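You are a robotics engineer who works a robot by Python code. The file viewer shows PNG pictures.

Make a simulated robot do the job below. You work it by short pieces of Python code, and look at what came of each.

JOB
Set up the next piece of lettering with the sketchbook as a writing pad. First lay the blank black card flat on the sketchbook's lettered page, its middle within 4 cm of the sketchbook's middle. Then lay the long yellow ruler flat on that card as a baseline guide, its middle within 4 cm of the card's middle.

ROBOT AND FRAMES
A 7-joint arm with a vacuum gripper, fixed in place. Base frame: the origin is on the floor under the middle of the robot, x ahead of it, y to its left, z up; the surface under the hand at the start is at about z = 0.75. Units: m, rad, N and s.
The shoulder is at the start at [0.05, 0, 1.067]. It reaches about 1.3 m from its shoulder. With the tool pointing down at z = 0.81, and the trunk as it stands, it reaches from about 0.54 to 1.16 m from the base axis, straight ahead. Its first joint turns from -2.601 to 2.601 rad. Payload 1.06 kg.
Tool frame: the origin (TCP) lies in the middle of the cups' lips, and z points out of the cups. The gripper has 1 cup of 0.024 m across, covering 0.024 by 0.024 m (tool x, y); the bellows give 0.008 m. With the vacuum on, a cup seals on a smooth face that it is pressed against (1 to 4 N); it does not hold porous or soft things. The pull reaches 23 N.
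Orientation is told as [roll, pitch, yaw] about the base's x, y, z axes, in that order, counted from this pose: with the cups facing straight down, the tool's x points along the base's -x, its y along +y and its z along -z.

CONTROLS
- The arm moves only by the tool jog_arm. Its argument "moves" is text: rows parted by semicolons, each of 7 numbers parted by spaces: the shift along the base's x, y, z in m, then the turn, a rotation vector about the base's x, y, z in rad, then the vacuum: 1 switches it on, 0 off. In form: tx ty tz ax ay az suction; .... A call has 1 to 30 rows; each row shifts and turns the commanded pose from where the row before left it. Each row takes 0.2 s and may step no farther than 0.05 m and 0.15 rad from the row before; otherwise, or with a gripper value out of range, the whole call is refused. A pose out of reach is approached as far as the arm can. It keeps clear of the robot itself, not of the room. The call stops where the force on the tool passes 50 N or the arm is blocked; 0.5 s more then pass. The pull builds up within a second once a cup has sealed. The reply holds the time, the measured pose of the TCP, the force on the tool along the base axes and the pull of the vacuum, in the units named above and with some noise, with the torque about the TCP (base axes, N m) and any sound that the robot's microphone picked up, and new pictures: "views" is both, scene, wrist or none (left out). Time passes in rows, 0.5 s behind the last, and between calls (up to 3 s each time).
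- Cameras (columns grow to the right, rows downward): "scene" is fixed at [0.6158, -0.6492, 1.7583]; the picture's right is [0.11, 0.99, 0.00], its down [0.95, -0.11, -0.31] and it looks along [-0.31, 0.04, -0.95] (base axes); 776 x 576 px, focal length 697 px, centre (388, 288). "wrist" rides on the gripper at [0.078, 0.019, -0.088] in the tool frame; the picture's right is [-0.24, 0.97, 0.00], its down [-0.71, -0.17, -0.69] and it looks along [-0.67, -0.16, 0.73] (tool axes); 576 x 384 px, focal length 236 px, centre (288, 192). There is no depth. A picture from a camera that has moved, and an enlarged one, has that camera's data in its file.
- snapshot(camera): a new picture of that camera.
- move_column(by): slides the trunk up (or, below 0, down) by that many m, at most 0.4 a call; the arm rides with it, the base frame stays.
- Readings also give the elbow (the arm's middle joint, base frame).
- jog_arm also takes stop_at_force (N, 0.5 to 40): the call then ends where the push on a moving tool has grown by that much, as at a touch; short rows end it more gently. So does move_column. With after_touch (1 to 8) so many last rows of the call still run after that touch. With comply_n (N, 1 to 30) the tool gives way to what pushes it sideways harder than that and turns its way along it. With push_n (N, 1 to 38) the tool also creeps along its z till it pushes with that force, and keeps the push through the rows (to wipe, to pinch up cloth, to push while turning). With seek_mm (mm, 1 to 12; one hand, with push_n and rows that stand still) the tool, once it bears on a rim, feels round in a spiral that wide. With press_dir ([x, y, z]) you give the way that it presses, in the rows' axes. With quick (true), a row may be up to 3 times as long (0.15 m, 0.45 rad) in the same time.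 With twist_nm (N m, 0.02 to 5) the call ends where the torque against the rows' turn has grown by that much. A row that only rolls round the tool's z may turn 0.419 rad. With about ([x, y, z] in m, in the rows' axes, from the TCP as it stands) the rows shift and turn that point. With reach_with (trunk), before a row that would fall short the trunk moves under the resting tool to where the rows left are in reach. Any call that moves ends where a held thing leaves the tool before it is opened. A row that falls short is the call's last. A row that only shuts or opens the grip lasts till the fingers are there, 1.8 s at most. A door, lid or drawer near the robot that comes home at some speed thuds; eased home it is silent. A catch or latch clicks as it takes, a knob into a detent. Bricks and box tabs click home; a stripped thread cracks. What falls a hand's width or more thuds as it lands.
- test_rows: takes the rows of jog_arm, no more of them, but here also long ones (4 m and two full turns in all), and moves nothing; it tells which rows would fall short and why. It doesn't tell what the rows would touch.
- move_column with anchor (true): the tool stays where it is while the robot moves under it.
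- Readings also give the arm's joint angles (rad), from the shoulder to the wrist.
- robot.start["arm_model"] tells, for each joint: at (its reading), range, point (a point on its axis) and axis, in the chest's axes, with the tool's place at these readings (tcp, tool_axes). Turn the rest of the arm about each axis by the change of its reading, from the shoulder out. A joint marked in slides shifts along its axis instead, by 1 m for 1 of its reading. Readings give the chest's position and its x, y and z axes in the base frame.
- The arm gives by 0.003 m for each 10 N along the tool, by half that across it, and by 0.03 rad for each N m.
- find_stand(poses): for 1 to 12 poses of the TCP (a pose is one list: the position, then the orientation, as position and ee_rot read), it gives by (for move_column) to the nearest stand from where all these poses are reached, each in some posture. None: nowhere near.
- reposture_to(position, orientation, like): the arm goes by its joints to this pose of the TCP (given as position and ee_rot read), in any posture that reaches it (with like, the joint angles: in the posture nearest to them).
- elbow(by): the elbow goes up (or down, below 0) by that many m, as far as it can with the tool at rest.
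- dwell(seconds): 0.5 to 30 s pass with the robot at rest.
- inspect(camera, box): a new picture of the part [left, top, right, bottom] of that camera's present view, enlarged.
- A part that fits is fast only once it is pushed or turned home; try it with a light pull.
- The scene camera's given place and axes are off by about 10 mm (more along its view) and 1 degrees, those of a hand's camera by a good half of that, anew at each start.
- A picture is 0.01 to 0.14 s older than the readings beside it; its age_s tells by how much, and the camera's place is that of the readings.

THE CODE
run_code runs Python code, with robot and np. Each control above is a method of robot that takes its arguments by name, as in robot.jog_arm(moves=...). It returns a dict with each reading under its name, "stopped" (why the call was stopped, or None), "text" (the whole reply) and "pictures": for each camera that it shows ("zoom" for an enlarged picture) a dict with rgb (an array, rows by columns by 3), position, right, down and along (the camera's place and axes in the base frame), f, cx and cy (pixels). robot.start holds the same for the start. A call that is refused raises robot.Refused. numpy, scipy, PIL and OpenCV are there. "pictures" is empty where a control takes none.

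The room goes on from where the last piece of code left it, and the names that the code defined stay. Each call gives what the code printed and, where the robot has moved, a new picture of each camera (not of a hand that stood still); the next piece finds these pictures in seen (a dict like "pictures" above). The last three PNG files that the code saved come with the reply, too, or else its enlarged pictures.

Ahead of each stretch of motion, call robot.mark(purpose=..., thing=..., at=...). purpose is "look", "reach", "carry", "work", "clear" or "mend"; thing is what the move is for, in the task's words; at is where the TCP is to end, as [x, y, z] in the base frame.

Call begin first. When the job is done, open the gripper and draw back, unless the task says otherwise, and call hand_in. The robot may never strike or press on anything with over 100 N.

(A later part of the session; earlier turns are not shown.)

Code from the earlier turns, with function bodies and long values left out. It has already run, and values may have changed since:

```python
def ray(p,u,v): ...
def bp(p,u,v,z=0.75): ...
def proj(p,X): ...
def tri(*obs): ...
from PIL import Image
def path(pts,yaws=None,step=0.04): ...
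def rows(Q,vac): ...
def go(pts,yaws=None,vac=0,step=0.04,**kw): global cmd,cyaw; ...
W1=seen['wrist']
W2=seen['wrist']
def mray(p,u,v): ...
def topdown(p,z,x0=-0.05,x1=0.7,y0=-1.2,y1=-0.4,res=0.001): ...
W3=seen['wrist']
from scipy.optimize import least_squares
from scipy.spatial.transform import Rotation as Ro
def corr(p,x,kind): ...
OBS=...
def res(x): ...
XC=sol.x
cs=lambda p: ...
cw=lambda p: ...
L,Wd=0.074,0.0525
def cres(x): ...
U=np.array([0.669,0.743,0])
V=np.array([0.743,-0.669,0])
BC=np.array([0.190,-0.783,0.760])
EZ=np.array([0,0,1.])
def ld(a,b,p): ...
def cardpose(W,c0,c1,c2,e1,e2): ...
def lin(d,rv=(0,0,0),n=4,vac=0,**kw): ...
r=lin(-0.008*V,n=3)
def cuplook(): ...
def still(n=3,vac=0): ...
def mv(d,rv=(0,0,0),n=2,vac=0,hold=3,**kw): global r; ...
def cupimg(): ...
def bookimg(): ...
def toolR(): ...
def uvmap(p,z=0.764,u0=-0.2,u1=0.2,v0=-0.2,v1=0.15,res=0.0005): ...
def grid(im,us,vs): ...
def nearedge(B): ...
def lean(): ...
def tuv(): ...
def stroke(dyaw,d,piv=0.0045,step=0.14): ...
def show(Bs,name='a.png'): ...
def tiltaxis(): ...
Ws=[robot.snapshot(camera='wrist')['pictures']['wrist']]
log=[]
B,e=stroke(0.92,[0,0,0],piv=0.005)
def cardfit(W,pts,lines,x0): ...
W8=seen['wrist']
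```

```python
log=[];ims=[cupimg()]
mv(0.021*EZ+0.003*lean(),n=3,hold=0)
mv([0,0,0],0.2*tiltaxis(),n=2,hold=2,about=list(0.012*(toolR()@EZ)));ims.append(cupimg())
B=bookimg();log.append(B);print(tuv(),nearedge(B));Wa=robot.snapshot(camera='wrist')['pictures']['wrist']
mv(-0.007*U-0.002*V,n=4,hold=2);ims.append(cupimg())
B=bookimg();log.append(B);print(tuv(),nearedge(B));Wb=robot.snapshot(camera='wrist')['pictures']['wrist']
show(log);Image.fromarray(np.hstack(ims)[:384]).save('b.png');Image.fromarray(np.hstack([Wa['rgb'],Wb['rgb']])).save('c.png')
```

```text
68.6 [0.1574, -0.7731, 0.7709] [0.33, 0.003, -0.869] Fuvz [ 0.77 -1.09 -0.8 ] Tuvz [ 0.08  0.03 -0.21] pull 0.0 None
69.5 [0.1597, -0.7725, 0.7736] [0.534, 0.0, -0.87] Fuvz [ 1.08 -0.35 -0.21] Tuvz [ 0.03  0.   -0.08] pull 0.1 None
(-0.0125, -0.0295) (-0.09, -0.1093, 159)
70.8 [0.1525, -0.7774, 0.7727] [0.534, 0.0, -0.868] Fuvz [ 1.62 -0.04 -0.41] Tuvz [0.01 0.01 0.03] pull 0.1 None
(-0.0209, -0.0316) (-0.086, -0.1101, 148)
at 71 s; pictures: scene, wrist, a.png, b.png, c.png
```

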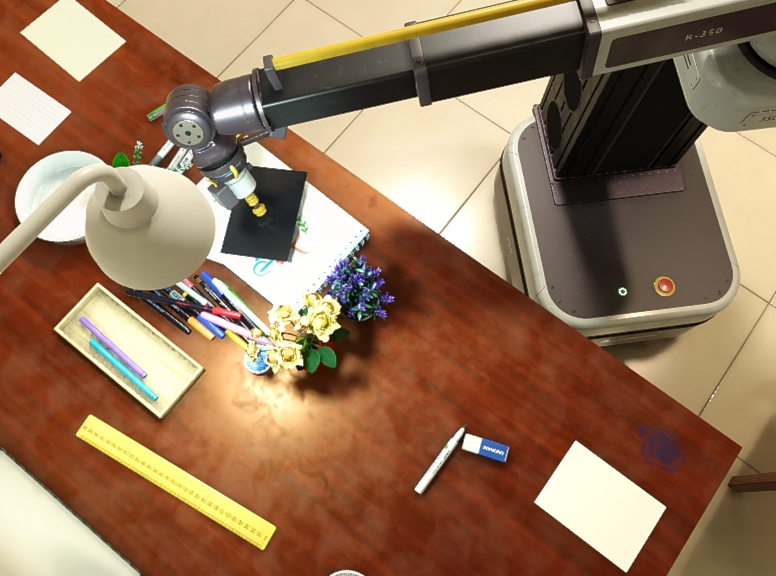

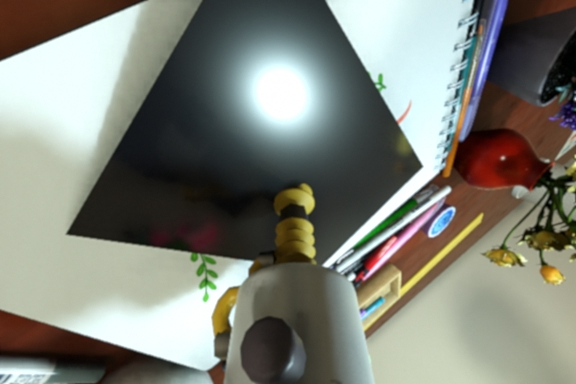

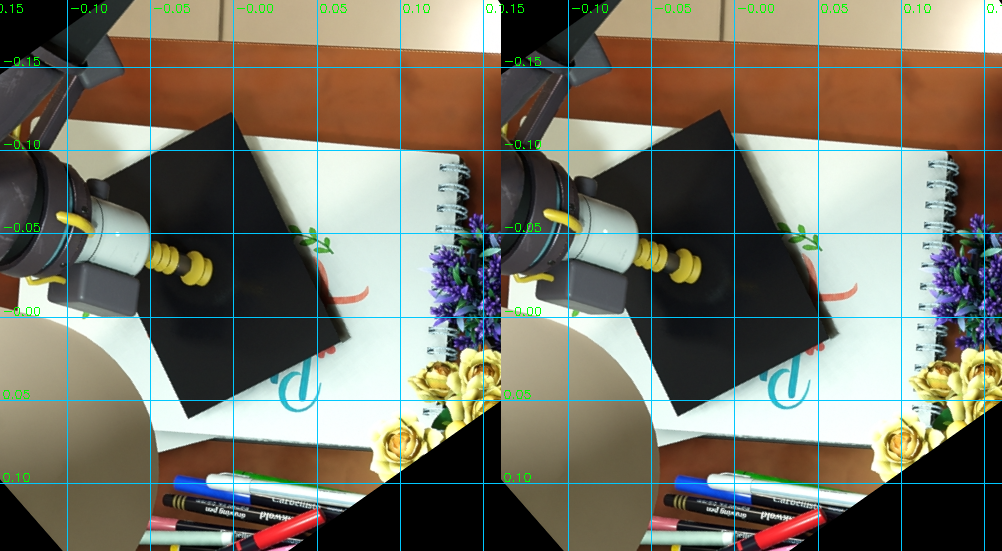

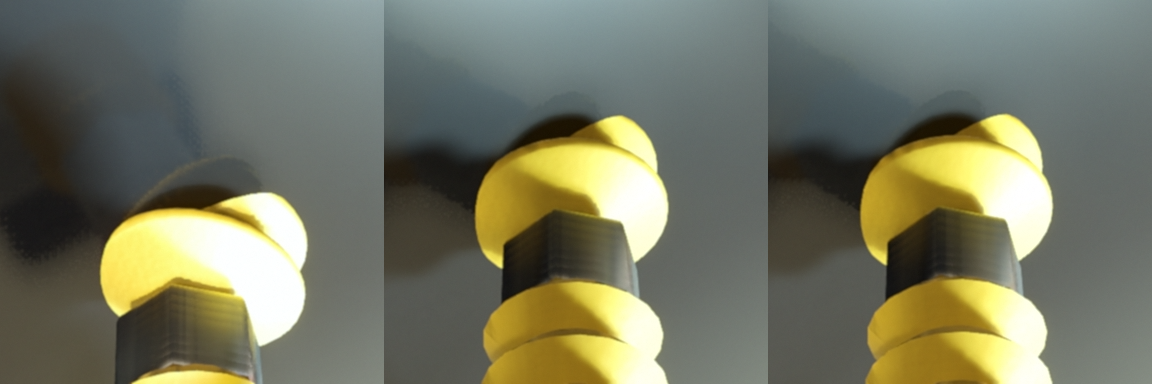

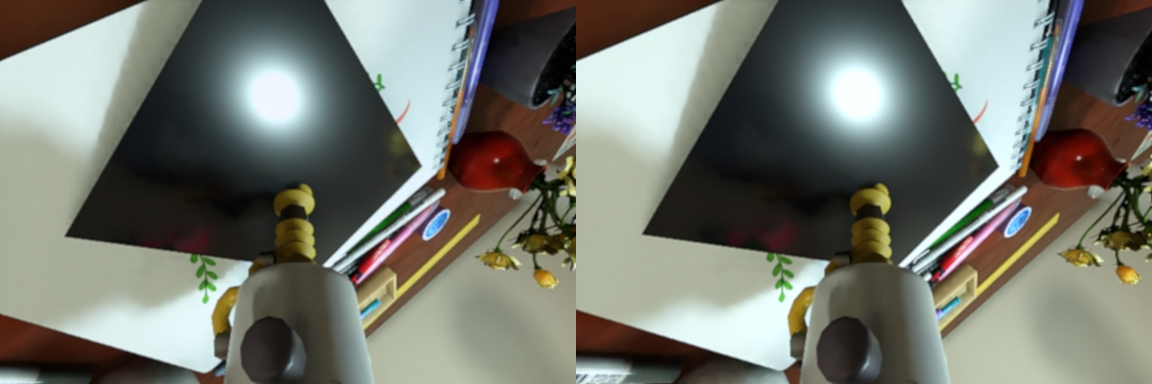

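```python
robot.mark(purpose='mend',thing='sketchbook page caught on the cup',at=[0.160,-0.780,0.765])
mv(0.007*U+0.008*V,[0,0,0.02],n=2,hold=0)
TA=tiltaxis().copy();LN=lean().copy();print(TA,LN)
mv(-0.003*EZ,-0.30*TA,n=3,hold=0,about=list(0.012*(toolR()@EZ)))
mv(-0.006*EZ,-0.30*TA,n=4,hold=2,about=list(0.006*(toolR()@EZ)))
prev=np.array(r['ft_torque'])@TA;print('T',prev)
def pry(da,dz):
    F=np.array(r.get('mean force',r['wrist_force']));lat=F.copy();lat[2]=0
    mv(dz*EZ+0.00012*lat,-da*TA,n=2,hold=2,about=list(0.009*(toolR()@EZ)))
    T=np.array(r['ft_torque'])@TA;print('   T',round(T,2));return T
for i in range(3):
    T=pry(0.06,-0.002)
    if T<prev-0.2: break
    prev=T
B=bookimg();print(nearedge(B));Image.fromarray(cupimg()).save('a.png')
```

```text
71.7 [0.1616, -0.7779, 0.7743] [0.534, 0.001, -0.847] Fuvz [-0.19 -1.71  0.2 ] Tuvz [-0.02  0.04  0.03] pull 0.0 None
[ 0.6635 -0.7482  0.    ] [-0.7482 -0.6635  0.    ]
72.8 [0.1617, -0.7797, 0.7696] [0.237, 0.004, -0.843] Fuvz [-0.33 -0.51  0.8 ] Tuvz [ 0.    0.13 -0.01] pull 0.1 None
74.1 [0.1594, -0.7809, 0.7658] [-0.036, 0.001, -0.846] Fuvz [0.19 1.43 7.22] Tuvz [-0.11  0.96  0.01] pull 0.1 None
T 0.9708086844431678
75.0 [0.1593, -0.7815, 0.7645] [-0.085, -0.001, -0.847] Fuvz [0.01 0.34 9.88] Tuvz [-0.19  1.38  0.02] pull 0.1 None
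   T 1.4
75.9 [0.159, -0.7819, 0.7648] [-0.128, -0.006, -0.845] Fuvz [-1.74 -0.02 14.84] Tuvz [-0.29  1.95 -0.01] pull 0.0 None
   T 1.97
76.8 [0.1591, -0.7832, 0.7644] [-0.164, -0.007, -0.848] Fuvz [-0.55 -1.63 19.4 ] Tuvz [-0.32  2.74 -0.04] pull 0.0 None
   T 2.76
(-0.07, -0.1037, 170)
at 77 s; pictures: scene, wrist, a.png
```

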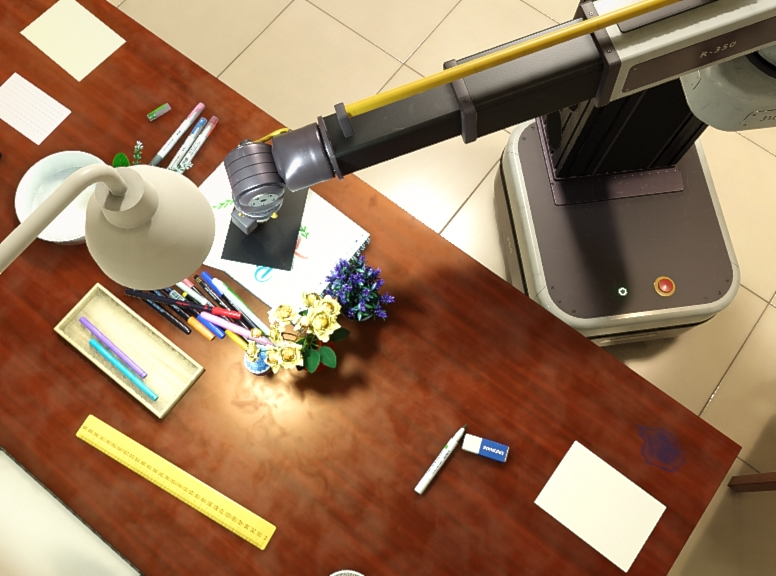

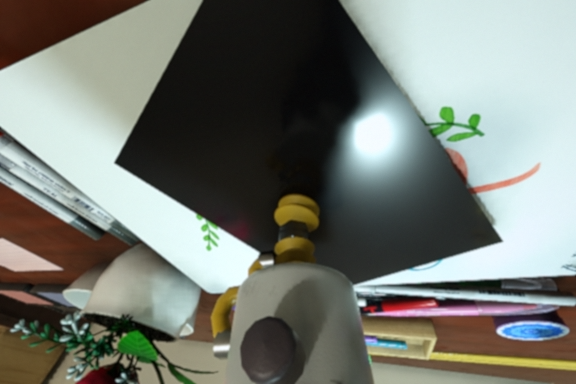

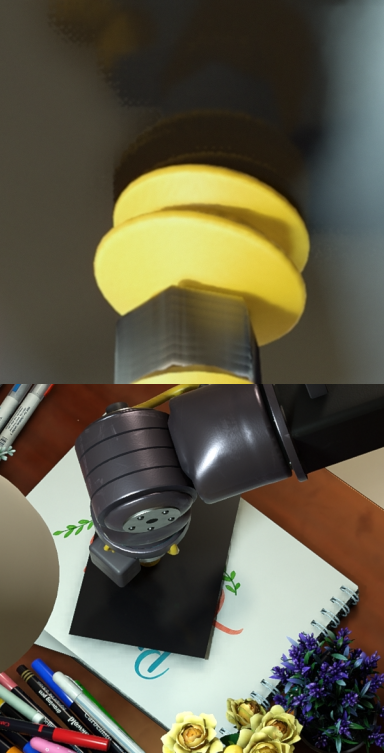

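```python
ims=[]
for i in range(6):
    T=pry(0.045,-0.002);ims.append(cupimg())
    if T<prev-0.2 or r['mean force'][2]>38 or r['stopped']: break
    prev=T
B=bookimg();print(nearedge(B));Image.fromarray(np.hstack(ims[-3:])).save('a.png')
```

```text
77.7 [0.1588, -0.7834, 0.764] [-0.19, -0.007, -0.847] Fuvz [-1.34 -1.61 23.54] Tuvz [-0.4   3.33 -0.1 ] pull 0.0 None
   T 3.36
78.6 [0.1587, -0.7836, 0.7646] [-0.218, -0.009, -0.846] Fuvz [-1.8  -1.73 26.78] Tuvz [-0.44  3.75 -0.13] pull 0.0 None
   T 3.78
79.5 [0.1553, -0.7847, 0.758] [-0.366, -0.003, -0.848] Fuvz [-5.21  1.31 17.57] Tuvz [ 0.    0.32 -0.06] pull 0.0 None
heard: thud
   T 0.32
(-0.035, -0.0994, 97)
at 80 s; pictures: scene, wrist, a.png
```

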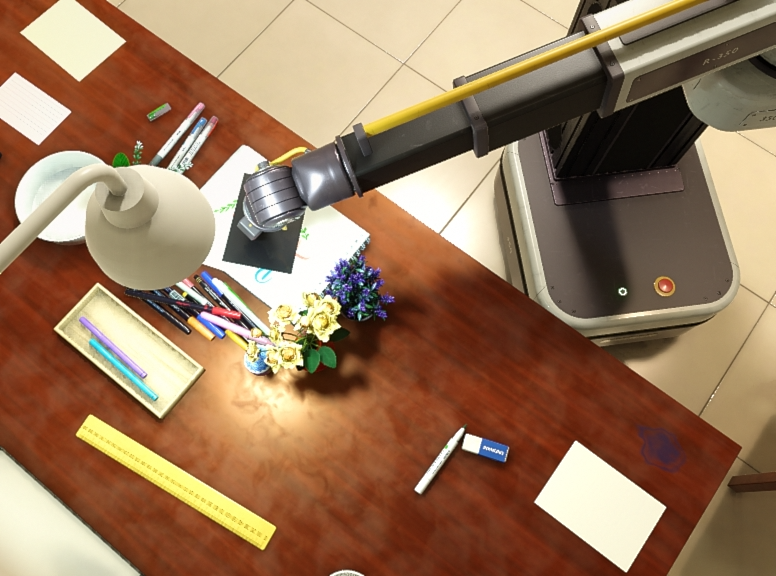

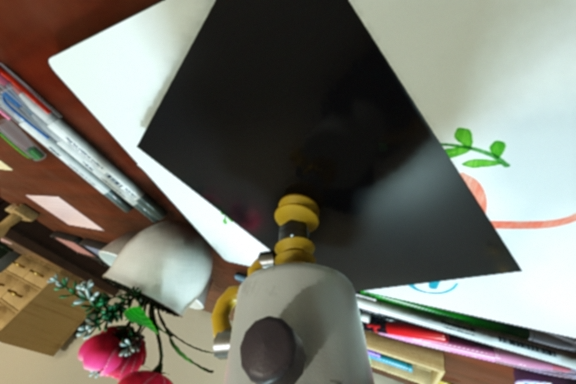

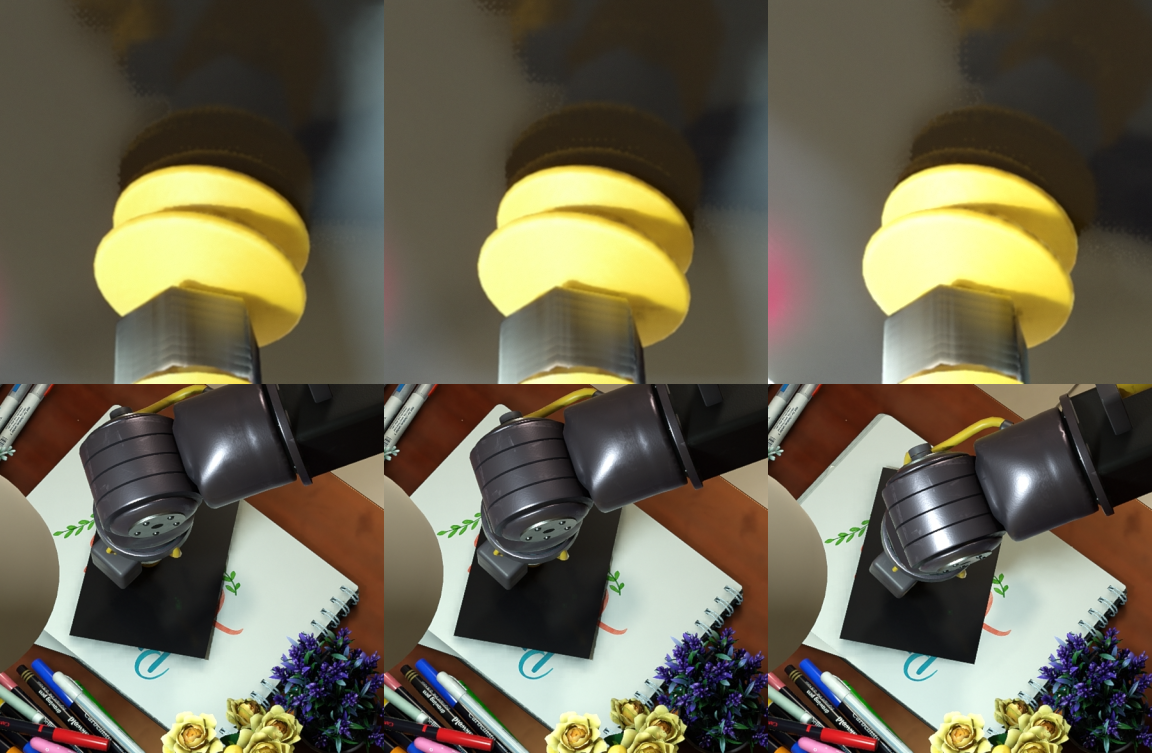

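```python
robot.mark(purpose='mend',thing='blank black card',at=[0.158,-0.782,0.772])
up=toolR()@EZ
mv(0.008*EZ+0.008*up,n=2,hold=0)
mv(0.006*EZ,0.375*TA,n=4,hold=2)
W9=robot.snapshot(camera='wrist')['pictures']['wrist']
B=bookimg();print(nearedge(B));CA,CB=cuplook();show([B],'c.png')
print('W1');cardfit(W1,[(0,(455,112)),(1,(357,223)),(2,(170,178))],[(2,3,(175,0)),(0,3,(197,0))],[0.375,-0.46,0.75,0,0,0.98])
print('W2');cardfit(W2,[(0,(500,150)),(1,(366,265)),(2,(139,221))],[(2,3,(118,0))],[0.375,-0.46,0.75,0,0,0.98])
```

```text
81.0 [0.157, -0.7818, 0.7673] [-0.385, -0.002, -0.85] Fuvz [-0.42 -0.02  0.8 ] Tuvz [ 0.01 -0.01 -0.01] pull 0.1 None
82.3 [0.1575, -0.7814, 0.7712] [-0.009, -0.004, -0.847] Fuvz [ 0.42  0.2  -0.31] Tuvz [ 0.04 -0.01  0.  ] pull 0.1 None
(-0.046, -0.1006, 170)
W1
[ 0.3777 -0.4589  0.7455 -0.0058  0.007   0.9811] 1.3151904633336926
[[ 0.4321 -0.1398  0.7447]
 [ 0.4471 -0.0359  0.7453]
 [ 0.3006 -0.0148  0.7463]
 [ 0.2856 -0.1187  0.7457]]
W2
[ 0.3769 -0.4584  0.7515 -0.0023  0.0069  0.9774] 1.5368890134578805
[[ 0.4321 -0.1406  0.7509]
 [ 0.4468 -0.0366  0.7511]
 [ 0.3002 -0.016   0.7521]
 [ 0.2856 -0.12    0.7519]]
at 82 s; pictures: scene, wrist, a.png, b.png, c.png
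```

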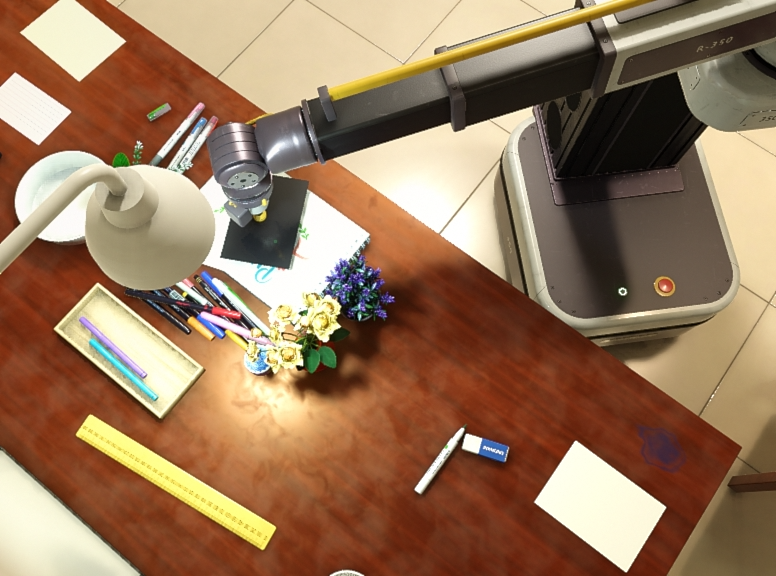

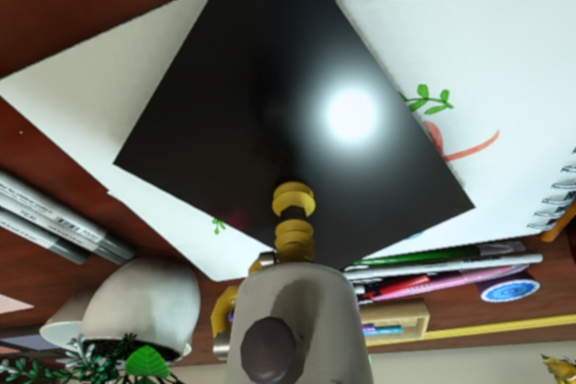

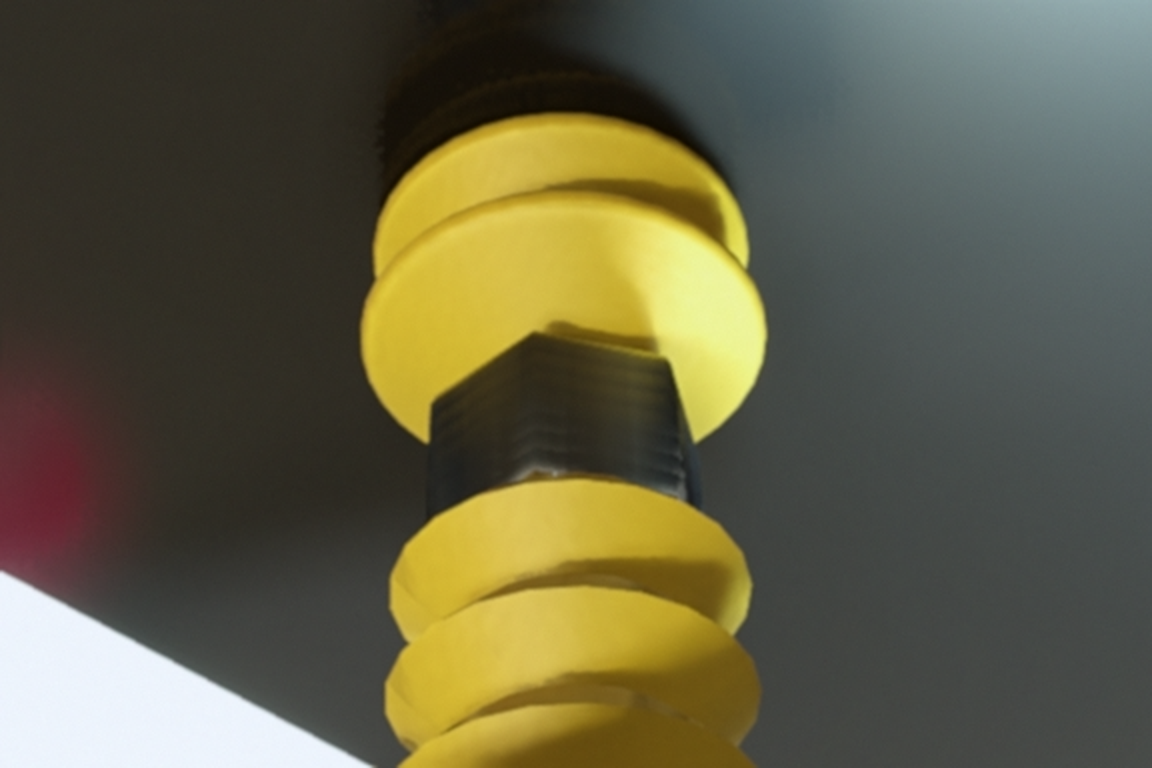

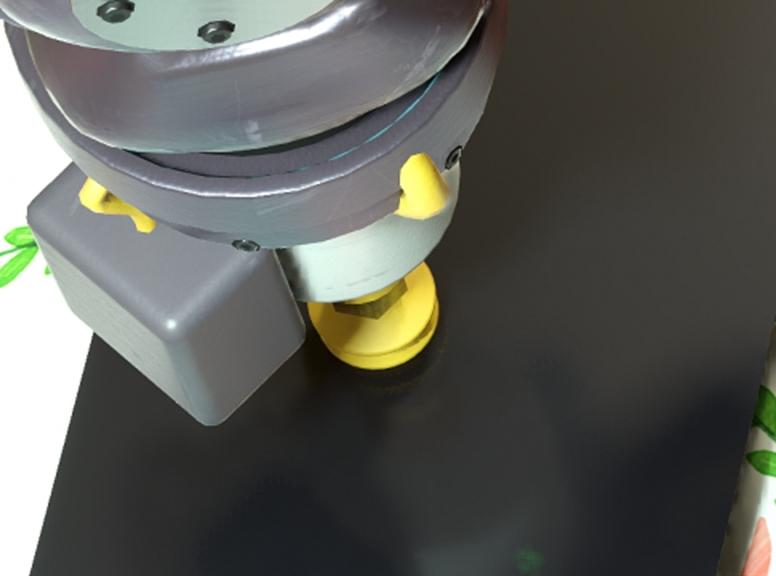

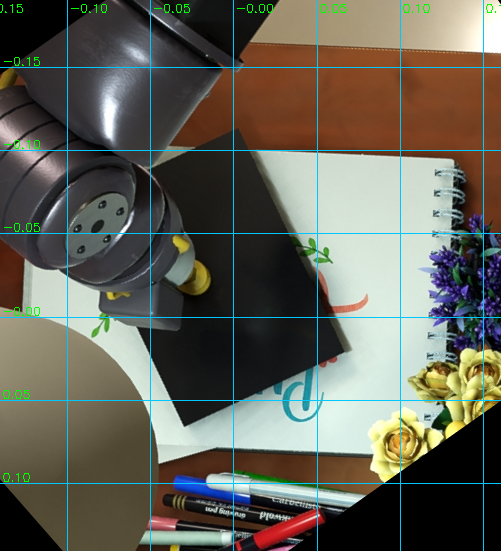

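```python
for i in range(3): OBS[i]=(OBS[i][0],OBS[i][1],OBS[i][2][:3])
OBS[-2]=(0.7982,0.002,OBS[-2][2]);OBS[-1]=(0.7982,0.002,OBS[-1][2])
def res2(x):
    X=x[12:].reshape(-1,3)
    return np.r_[res(x),(np.linalg.norm(X[0]-X[1])-0.105)/0.001,(np.linalg.norm(X[2]-X[1])-0.148)/0.001]
sol=least_squares(res2,XC,loss='soft_l1');XC=sol.x
print(XC[:12],np.sqrt(np.mean(sol.fun**2)));print(XC[12:].reshape(-1,3)[6:10])
print('W1');cardfit(W1,[(0,(455,112)),(1,(357,223)),(2,(170,178))],[(2,3,(175,0)),(0,3,(197,0))],[0.375,-0.46,0.75,0,0,0.98])
print('now');cardfit(W9,[(0,(475,207)),(2,(113,162))],[(2,3,(207,0)),(0,3,(335,0)),(0,1,(360,259))],[0.16,-0.78,0.775,0,0,-0.3])
B=bookimg();Image.fromarray(B['rgb']).save('a.png');Image.fromarray(W9['rgb']).resize((1152,768),Image.LANCZOS).save('b.png')
for q in [(0,97),(213,280)]:
    print(q,[(z,round(float((bp(cw(W9),*q,z=z)-BC)@U),4),round(float((bp(cw(W9),*q,z=z)-BC)@V),4)) for z in (0.76,0.77,0.78,0.79,0.80)])
for q in [(83,0),(114,185)]:
    print(q,[(z,round(float((bp(cw(W3),*q,z=z)-BC)@U),4),round(float((bp(cw(W3),*q,z=z)-BC)@V),4)) for z in (0.76,0.764,0.77)])
Image.fromarray(grid(*uvmap(cs(B)))).save('c.png')
```

```text
[ 0.0002 -0.0009  0.0088  0.0035  0.0074  0.0117 -0.0022  0.0016 -0.0014
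 -0.0046 -0.0062  0.0061] 0.4760958861236688
[[ 0.4225 -1.047   0.7526]
 [ 0.6072 -0.7959  0.7524]
 [ 0.6359 -0.8161  0.7533]
 [ 0.4486 -1.0677  0.7524]]
W1
[ 0.3748 -0.4585  0.7488 -0.0002  0.0121  0.971 ] 1.3152171079844948
[[ 0.4311 -0.1417  0.7479]
 [ 0.4451 -0.0376  0.7479]
 [ 0.2984 -0.018   0.7497]
 [ 0.2845 -0.122   0.7497]]
now
[ 0.164  -0.7754  0.7756 -0.0167 -0.0037 -0.3041] 0.5955622087941492
[[ 0.0667  0.0211  0.775 ]
 [-0.0287  0.0647  0.7768]
 [-0.0903 -0.0699  0.7762]
 [ 0.0052 -0.1135  0.7745]]
(0, 97) [(0.76, -0.1257, -0.1072), (0.77, -0.1127, -0.1066), (0.78, -0.0996, -0.106), (0.79, -0.0865, -0.1054), (0.8, -0.0734, -0.1048)]
(213, 280) [(0.76, -0.1349, 0.0721), (0.77, -0.1209, 0.055), (0.78, -0.1069, 0.0379), (0.79, -0.0929, 0.0208), (0.8, -0.0789, 0.0037)]
(83, 0) [(0.76, -0.1273, -0.036), (0.764, -0.1249, -0.0372), (0.77, -0.1212, -0.039)]
(114, 185) [(0.76, -0.1302, 0.0711), (0.764, -0.1276, 0.0664), (0.77, -0.1238, 0.0594)]
at 82 s; pictures: a.png, b.png, c.png
```

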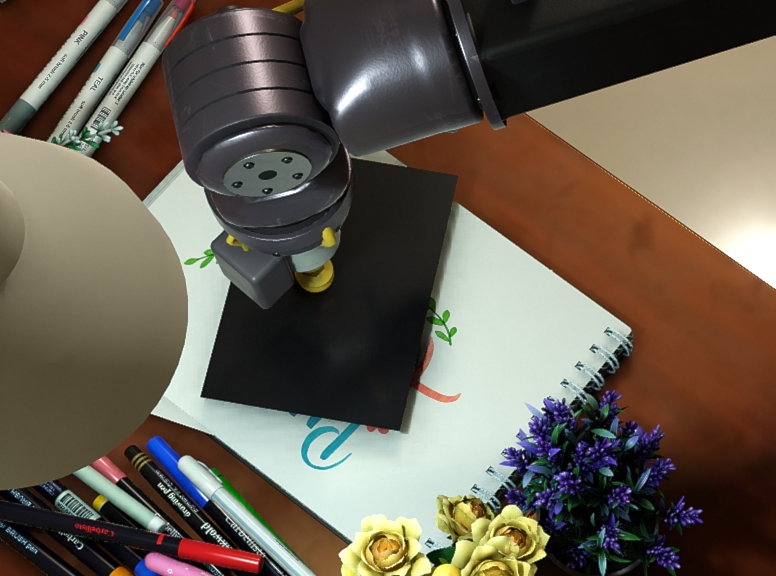

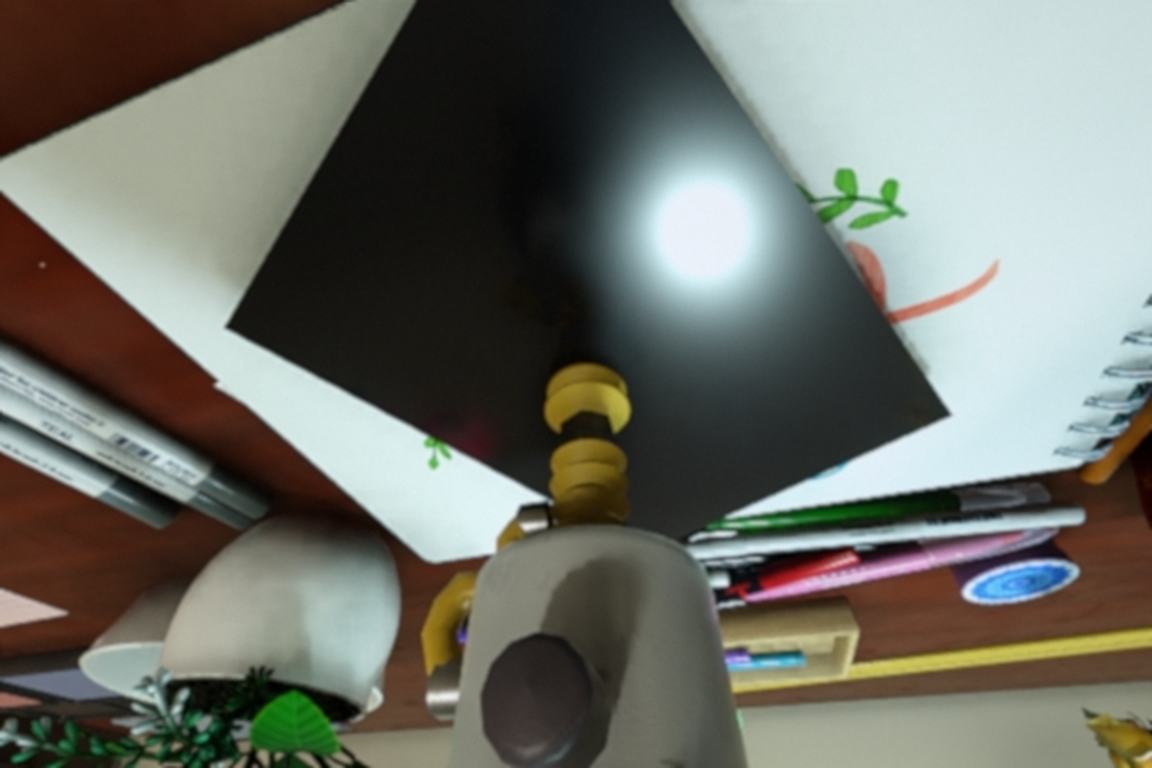

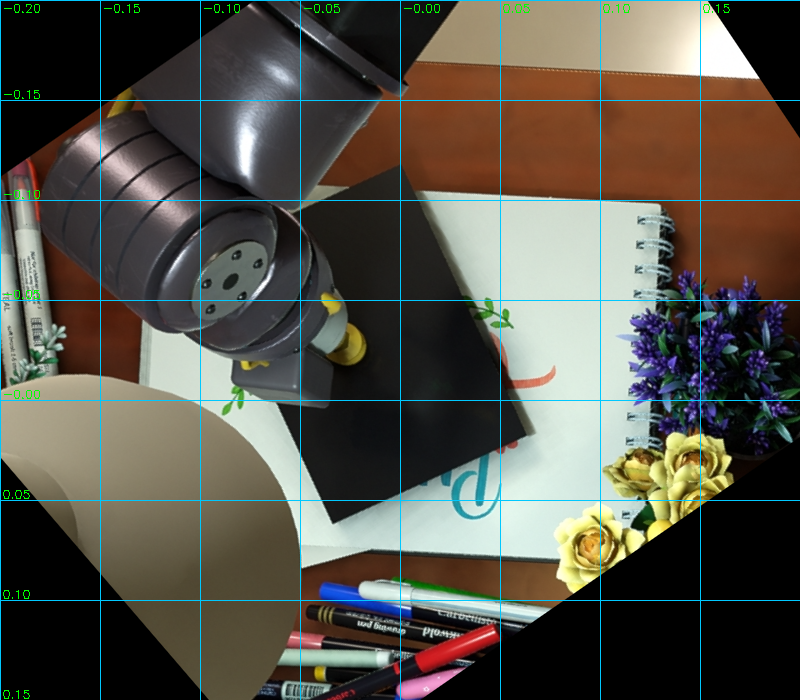

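```python
def uv(X): d=np.array(X)-BC;return np.array([d@U,d@V,X[2]])
def XY(u,v,z): p=BC+u*U+v*V;p[2]=z;return p
e1,e2=[uv(bp(cw(W9),*q,z=0.7625)) for q in [(0,78),(172,0)]];print(e1,e2)
ev=e1[1]+(e2[1]-e1[1])*(-0.02-e1[0])/(e2[0]-e1[0]);print(ev)
ev=min(ev,-0.1045);assert ev>-0.113
cmd=np.array(r['position'],float);cyaw=r['ee_rot'][2]
tgt=XY(-0.02,ev-0.0155,0.769)
robot.mark(purpose='mend',thing='blank black card',at=list(XY(-0.02,ev-0.0155,0.75)))
mv(tgt-cmd,np.array([0,0,0.425])+0.008*TA,n=10,hold=0)
Wc=robot.snapshot(camera='wrist')['pictures']['wrist']
Image.fromarray(grid(*uvmap(cw(Wc),z=0.7625,v0=-0.25,v1=0.1))).save('a.png');print(tuv())
```

```text
[-0.1137 -0.1119  0.7625] [-0.0325 -0.1072  0.7625]
-0.10653583013760473
85.1 [0.0874, -0.7166, 0.7708] [-0.002, -0.003, -0.425] Fuvz [ 0.3  -0.41  0.  ] Tuvz [0.01 0.01 0.  ] pull 0.1 None
(-0.0193, -0.1207)
at 85 s; pictures: scene, wrist, a.png
```

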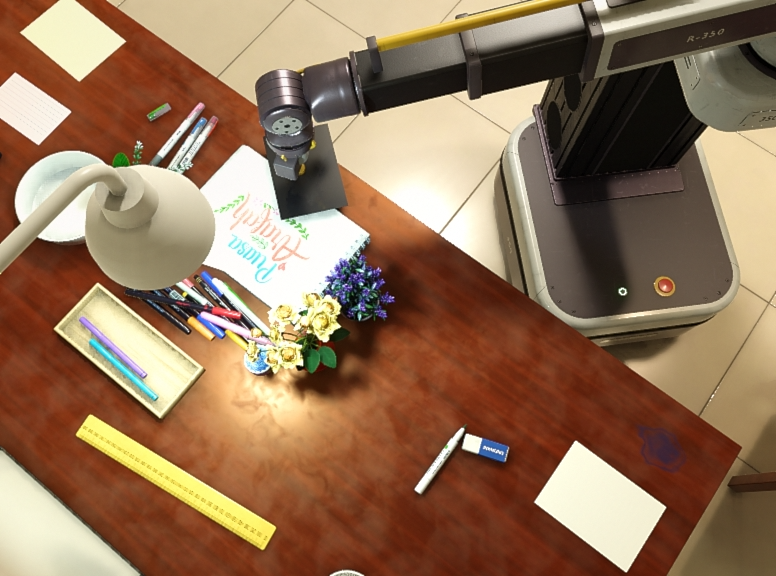

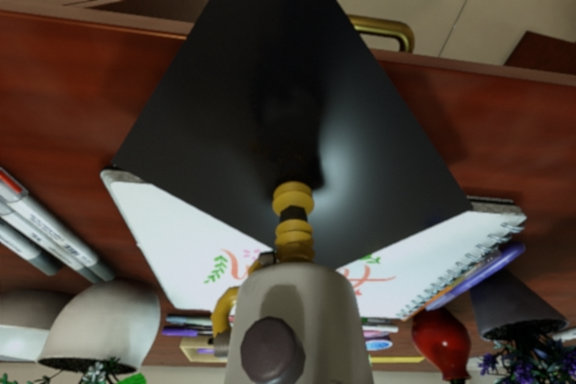

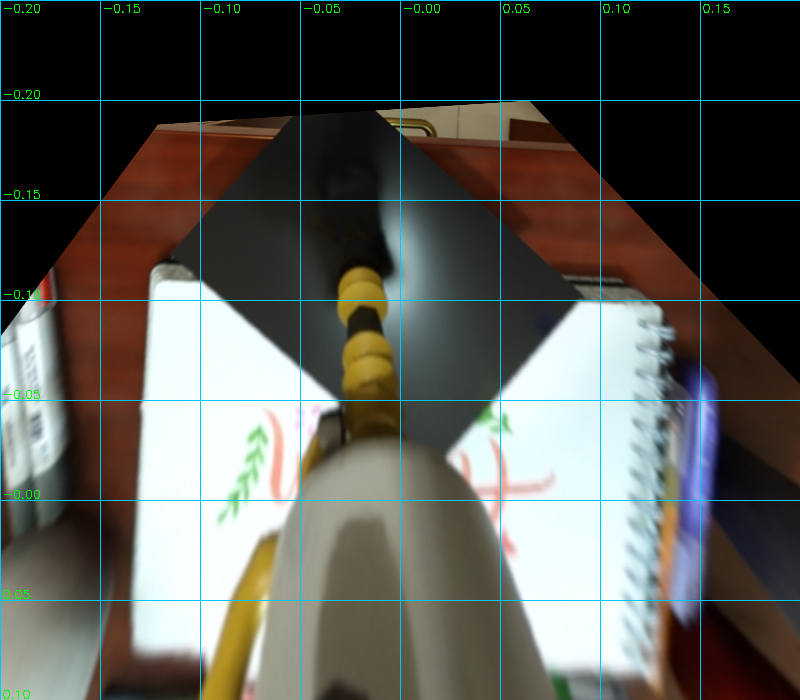

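```python
mv(-0.0015*V-0.006*EZ,n=1,hold=0)
mv(-0.0145*EZ,n=6,hold=0,stop_at_force=2.5);print(tuv())
Wc=robot.snapshot(camera='wrist')['pictures']['wrist'];CA,CB=cuplook()
```

```text
85.7 [0.0855, -0.7172, 0.7637] [-0.004, -0.003, -0.425] Fuvz [0.28 0.01 0.1 ] Tuvz [ 0.   -0.01 -0.01] pull 0.1 None
87.3 [0.0865, -0.7157, 0.7509] [-0.002, -0.003, -0.425] Fuvz [ 0.76 -0.95  0.6 ] Tuvz [-0.   -0.05  0.03] pull 0.0 None
(-0.0192, -0.1219)
at 87 s; pictures: scene, wrist, a.png, b.png
```

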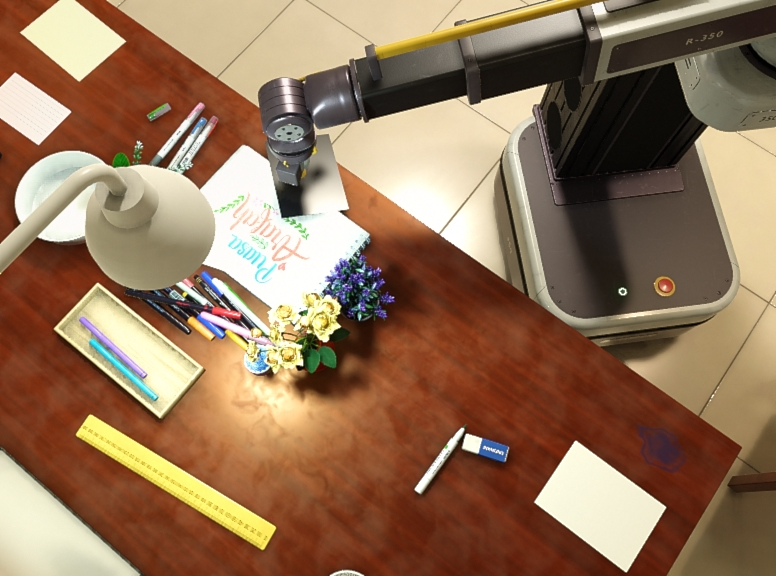

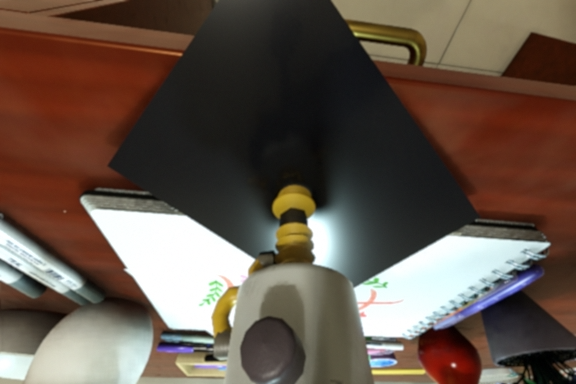

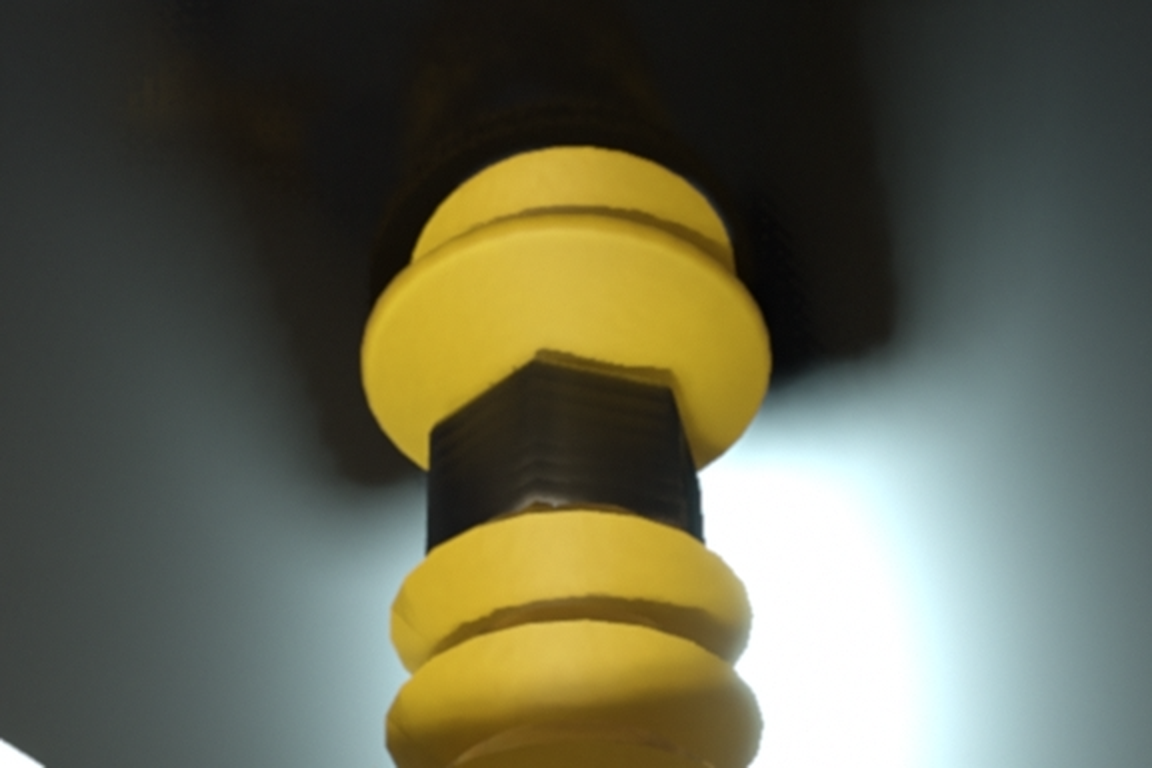

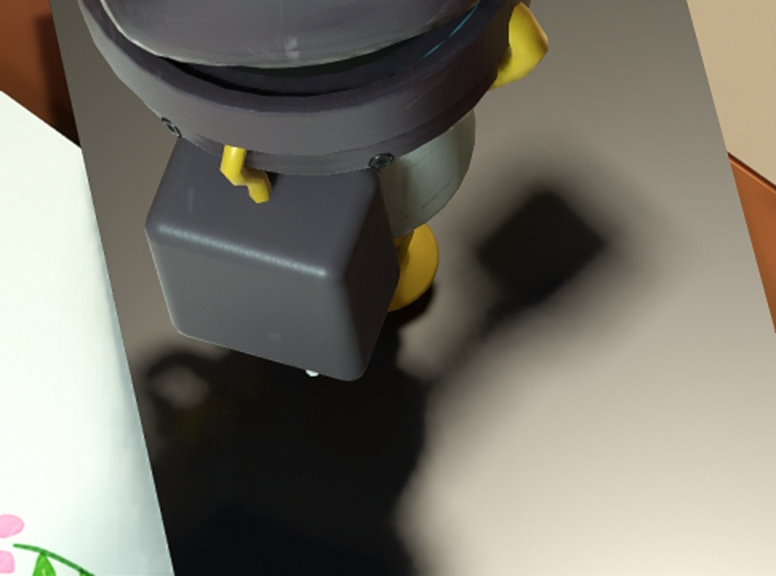

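```python
x=cardfit(Wc,[(0,(477,218)),(2,(108,165))],[(2,3,(221,0)),(0,3,(332,0)),(0,1,(356,286))],[0.09,-0.71,0.76,0,0,0.12])
n=Ro.from_euler('xyz',x[3:]).as_matrix()[:,2];print(uv(x[:3]),n@U,n@V)
for dv in (-0.009,0,0.009):
    p=np.array(r['position'])+dv*V;print(dv,x[2]-((p-x[:3])[:2]@n[:2])/n[2])
print([uv(bp(cw(Wc),*q,z=0.751)) for q in [(96,188),(145,191),(480,219),(530,222)]],[uv(bp(cw(Wc),*q,z=0.7625)) for q in [(95,208),(185,215),(455,235),(540,241)]])
```

```text
[ 0.0885 -0.7086  0.7592 -0.1564 -0.1177  0.107 ] 0.8883095554813281
[[ 0.0774 -0.1141  0.7597]
 [ 0.0067 -0.0382  0.776 ]
 [-0.1027 -0.1363  0.7586]
 [-0.0321 -0.2122  0.7423]]
[-0.0127 -0.1252  0.7592] 0.017522663229912062 -0.1933849050346846
-0.009 0.7581454724381276
0 0.7599197200645982
0.009 0.7616939676910688
[array([-0.1224, -0.1141,  0.751 ]), array([-0.0978, -0.1136,  0.751 ]), array([ 0.0907, -0.1035,  0.751 ]), array([ 0.122 , -0.1029,  0.751 ])] [array([-0.1174, -0.1118,  0.7625]), array([-0.0746, -0.1094,  0.7625]), array([ 0.0702, -0.1023,  0.7625]), array([ 0.1214, -0.1   ,  0.7625])]
at 87 s; pictures: none, as the robot has not moved
```

```python
robot.mark(purpose='mend',thing='blank black card',at=list(XY(-0.125,-0.128,0.752)))
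log=[bookimg()]
mv(-0.0007*V+0.0005*EZ,-0.27*V,n=3,hold=0,about=[0,0,0.014])
mv(-0.02*U-0.001*V,n=5,hold=0);print(tuv());log.append(bookimg())
show(log);a=robot.inspect(camera='wrist',box=[255,170,335,250]);Image.fromarray(a['pictures']['zoom']['rgb']).save('b.png')
```

```text
88.3 [0.0828, -0.7163, 0.7519] [-0.255, 0.08, -0.425] Fuvz [ 0.16 -0.42  0.3 ] Tuvz [-0.01  0.02  0.04] pull 0.0 None
89.8 [0.0682, -0.7321, 0.7529] [-0.255, 0.08, -0.425] Fuvz [-0.1   0.63  0.  ] Tuvz [-0.01 -0.01  0.  ] pull 0.1 None
(-0.0437, -0.1245)
at 90 s; pictures: scene, wrist, a.png, b.png
```

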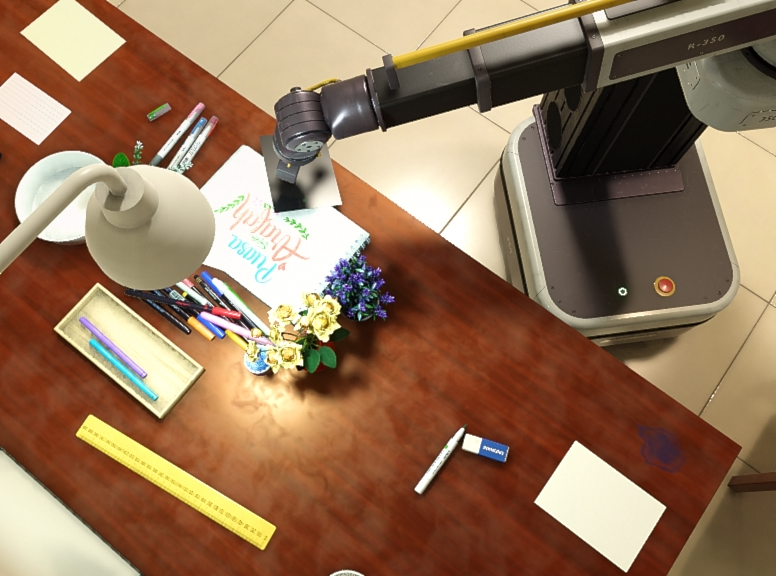

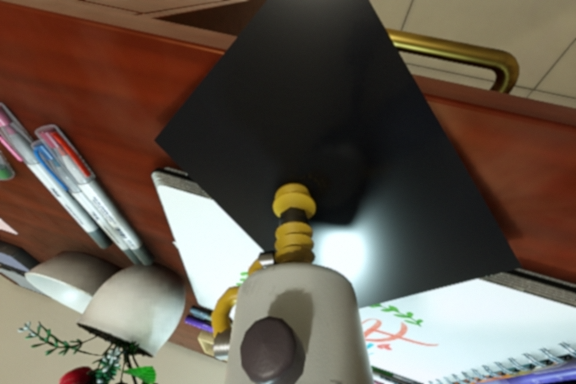

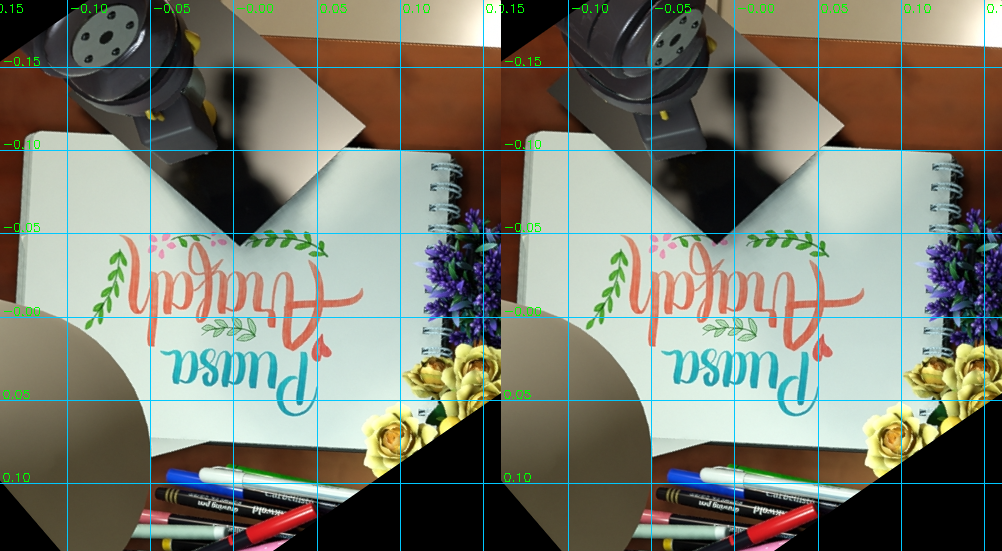

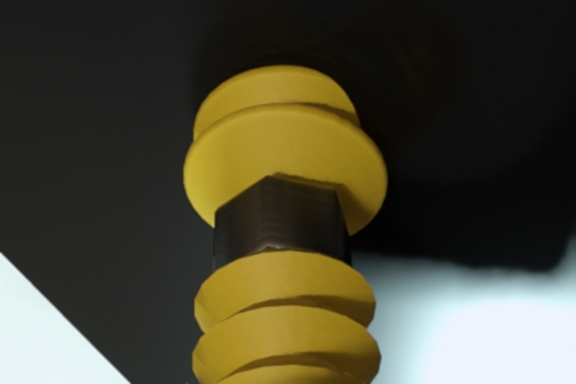

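```python
mv(-0.0005*EZ,0.27*V,n=3,hold=0,about=[0,0,0.004]);log=[bookimg()]
mv(-0.025*U-0.001*V,n=4,hold=0);print(tuv());log.append(bookimg())
show(log);a=robot.inspect(camera='wrist',box=[255,170,335,250]);Image.fromarray(a['pictures']['zoom']['rgb']).save('b.png')
```

```text
90.7 [0.0682, -0.7306, 0.7508] [-0.003, -0.006, -0.416] Fuvz [0.23 1.   0.7 ] Tuvz [ 0.02  0.02 -0.01] pull 0.0 None
91.9 [0.0491, -0.7487, 0.7521] [-0.003, -0.006, -0.418] Fuvz [ 0.13  0.15 -0.3 ] Tuvz [ 0.03 -0.07 -0.01] pull 0.0 None
(-0.0688, -0.1276)
at 92 s; pictures: scene, wrist, a.png, b.png
```

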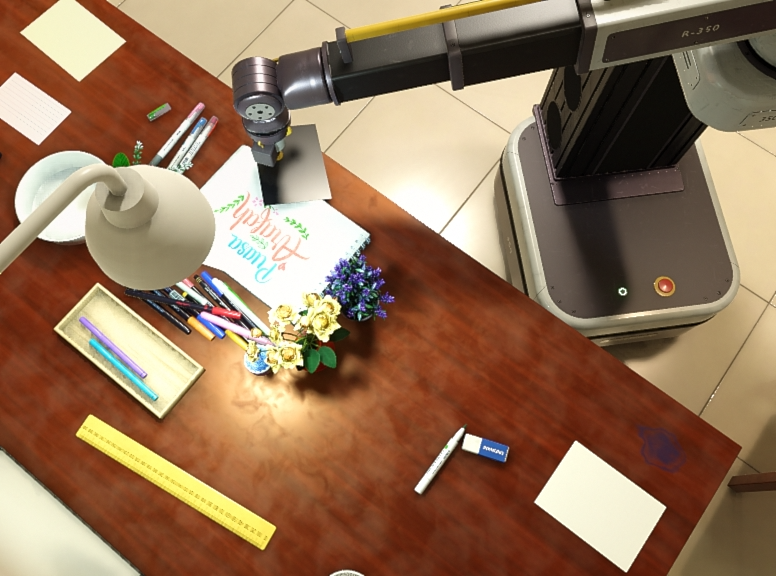

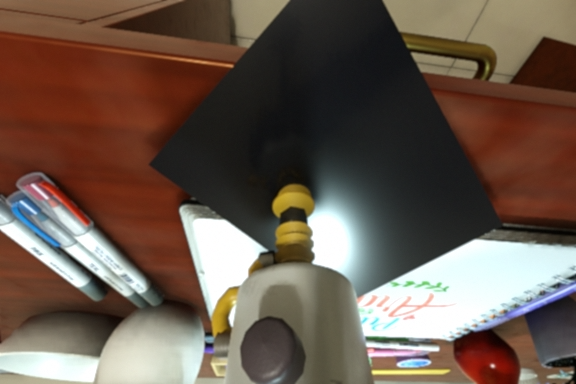

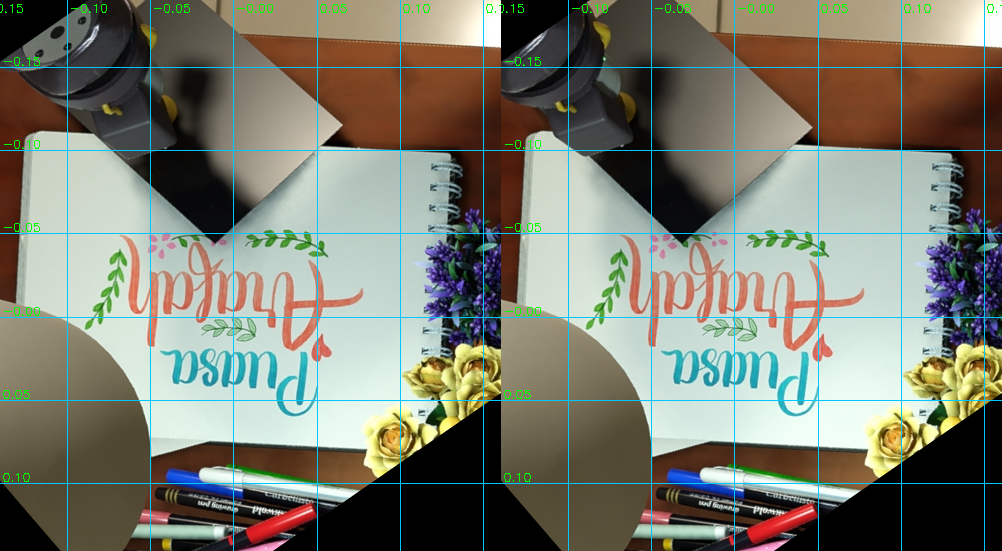

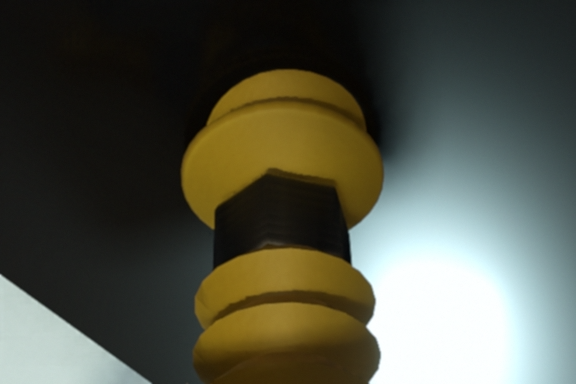

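```python
log=[]
mv(0.0045*V,n=1,hold=0);print(tuv());log.append(bookimg())
mv(-0.02*U-0.0005*V,n=3,hold=0);print(tuv());log.append(bookimg())
def show(Bs,name='a.png'):
    Image.fromarray(np.hstack([grid(*uvmap(cs(b),u0=-0.2,u1=0.16,v0=-0.22,v1=0.12,res=0.0006)) for b in Bs])).save(name)
def bookimg():
    return robot.inspect(camera='scene',box=[150,90,410,330])['pictures']['zoom']
show(log);a=robot.inspect(camera='wrist',box=[255,170,335,250]);Image.fromarray(a['pictures']['zoom']['rgb']).save('b.png')
```

```text
92.5 [0.0537, -0.7501, 0.7517] [-0.003, -0.006, -0.416] Fuvz [ 0.19 -0.98  1.8 ] Tuvz [-0.01 -0.    0.  ] pull 0.1 None
(-0.0667, -0.1233)
93.6 [0.0398, -0.7653, 0.7512] [-0.003, -0.006, -0.416] Fuvz [0.88 0.82 1.8 ] Tuvz [-0.02 -0.01  0.01] pull 0.1 None
(-0.0873, -0.1234)
at 94 s; pictures: scene, wrist, a.png, b.png
```

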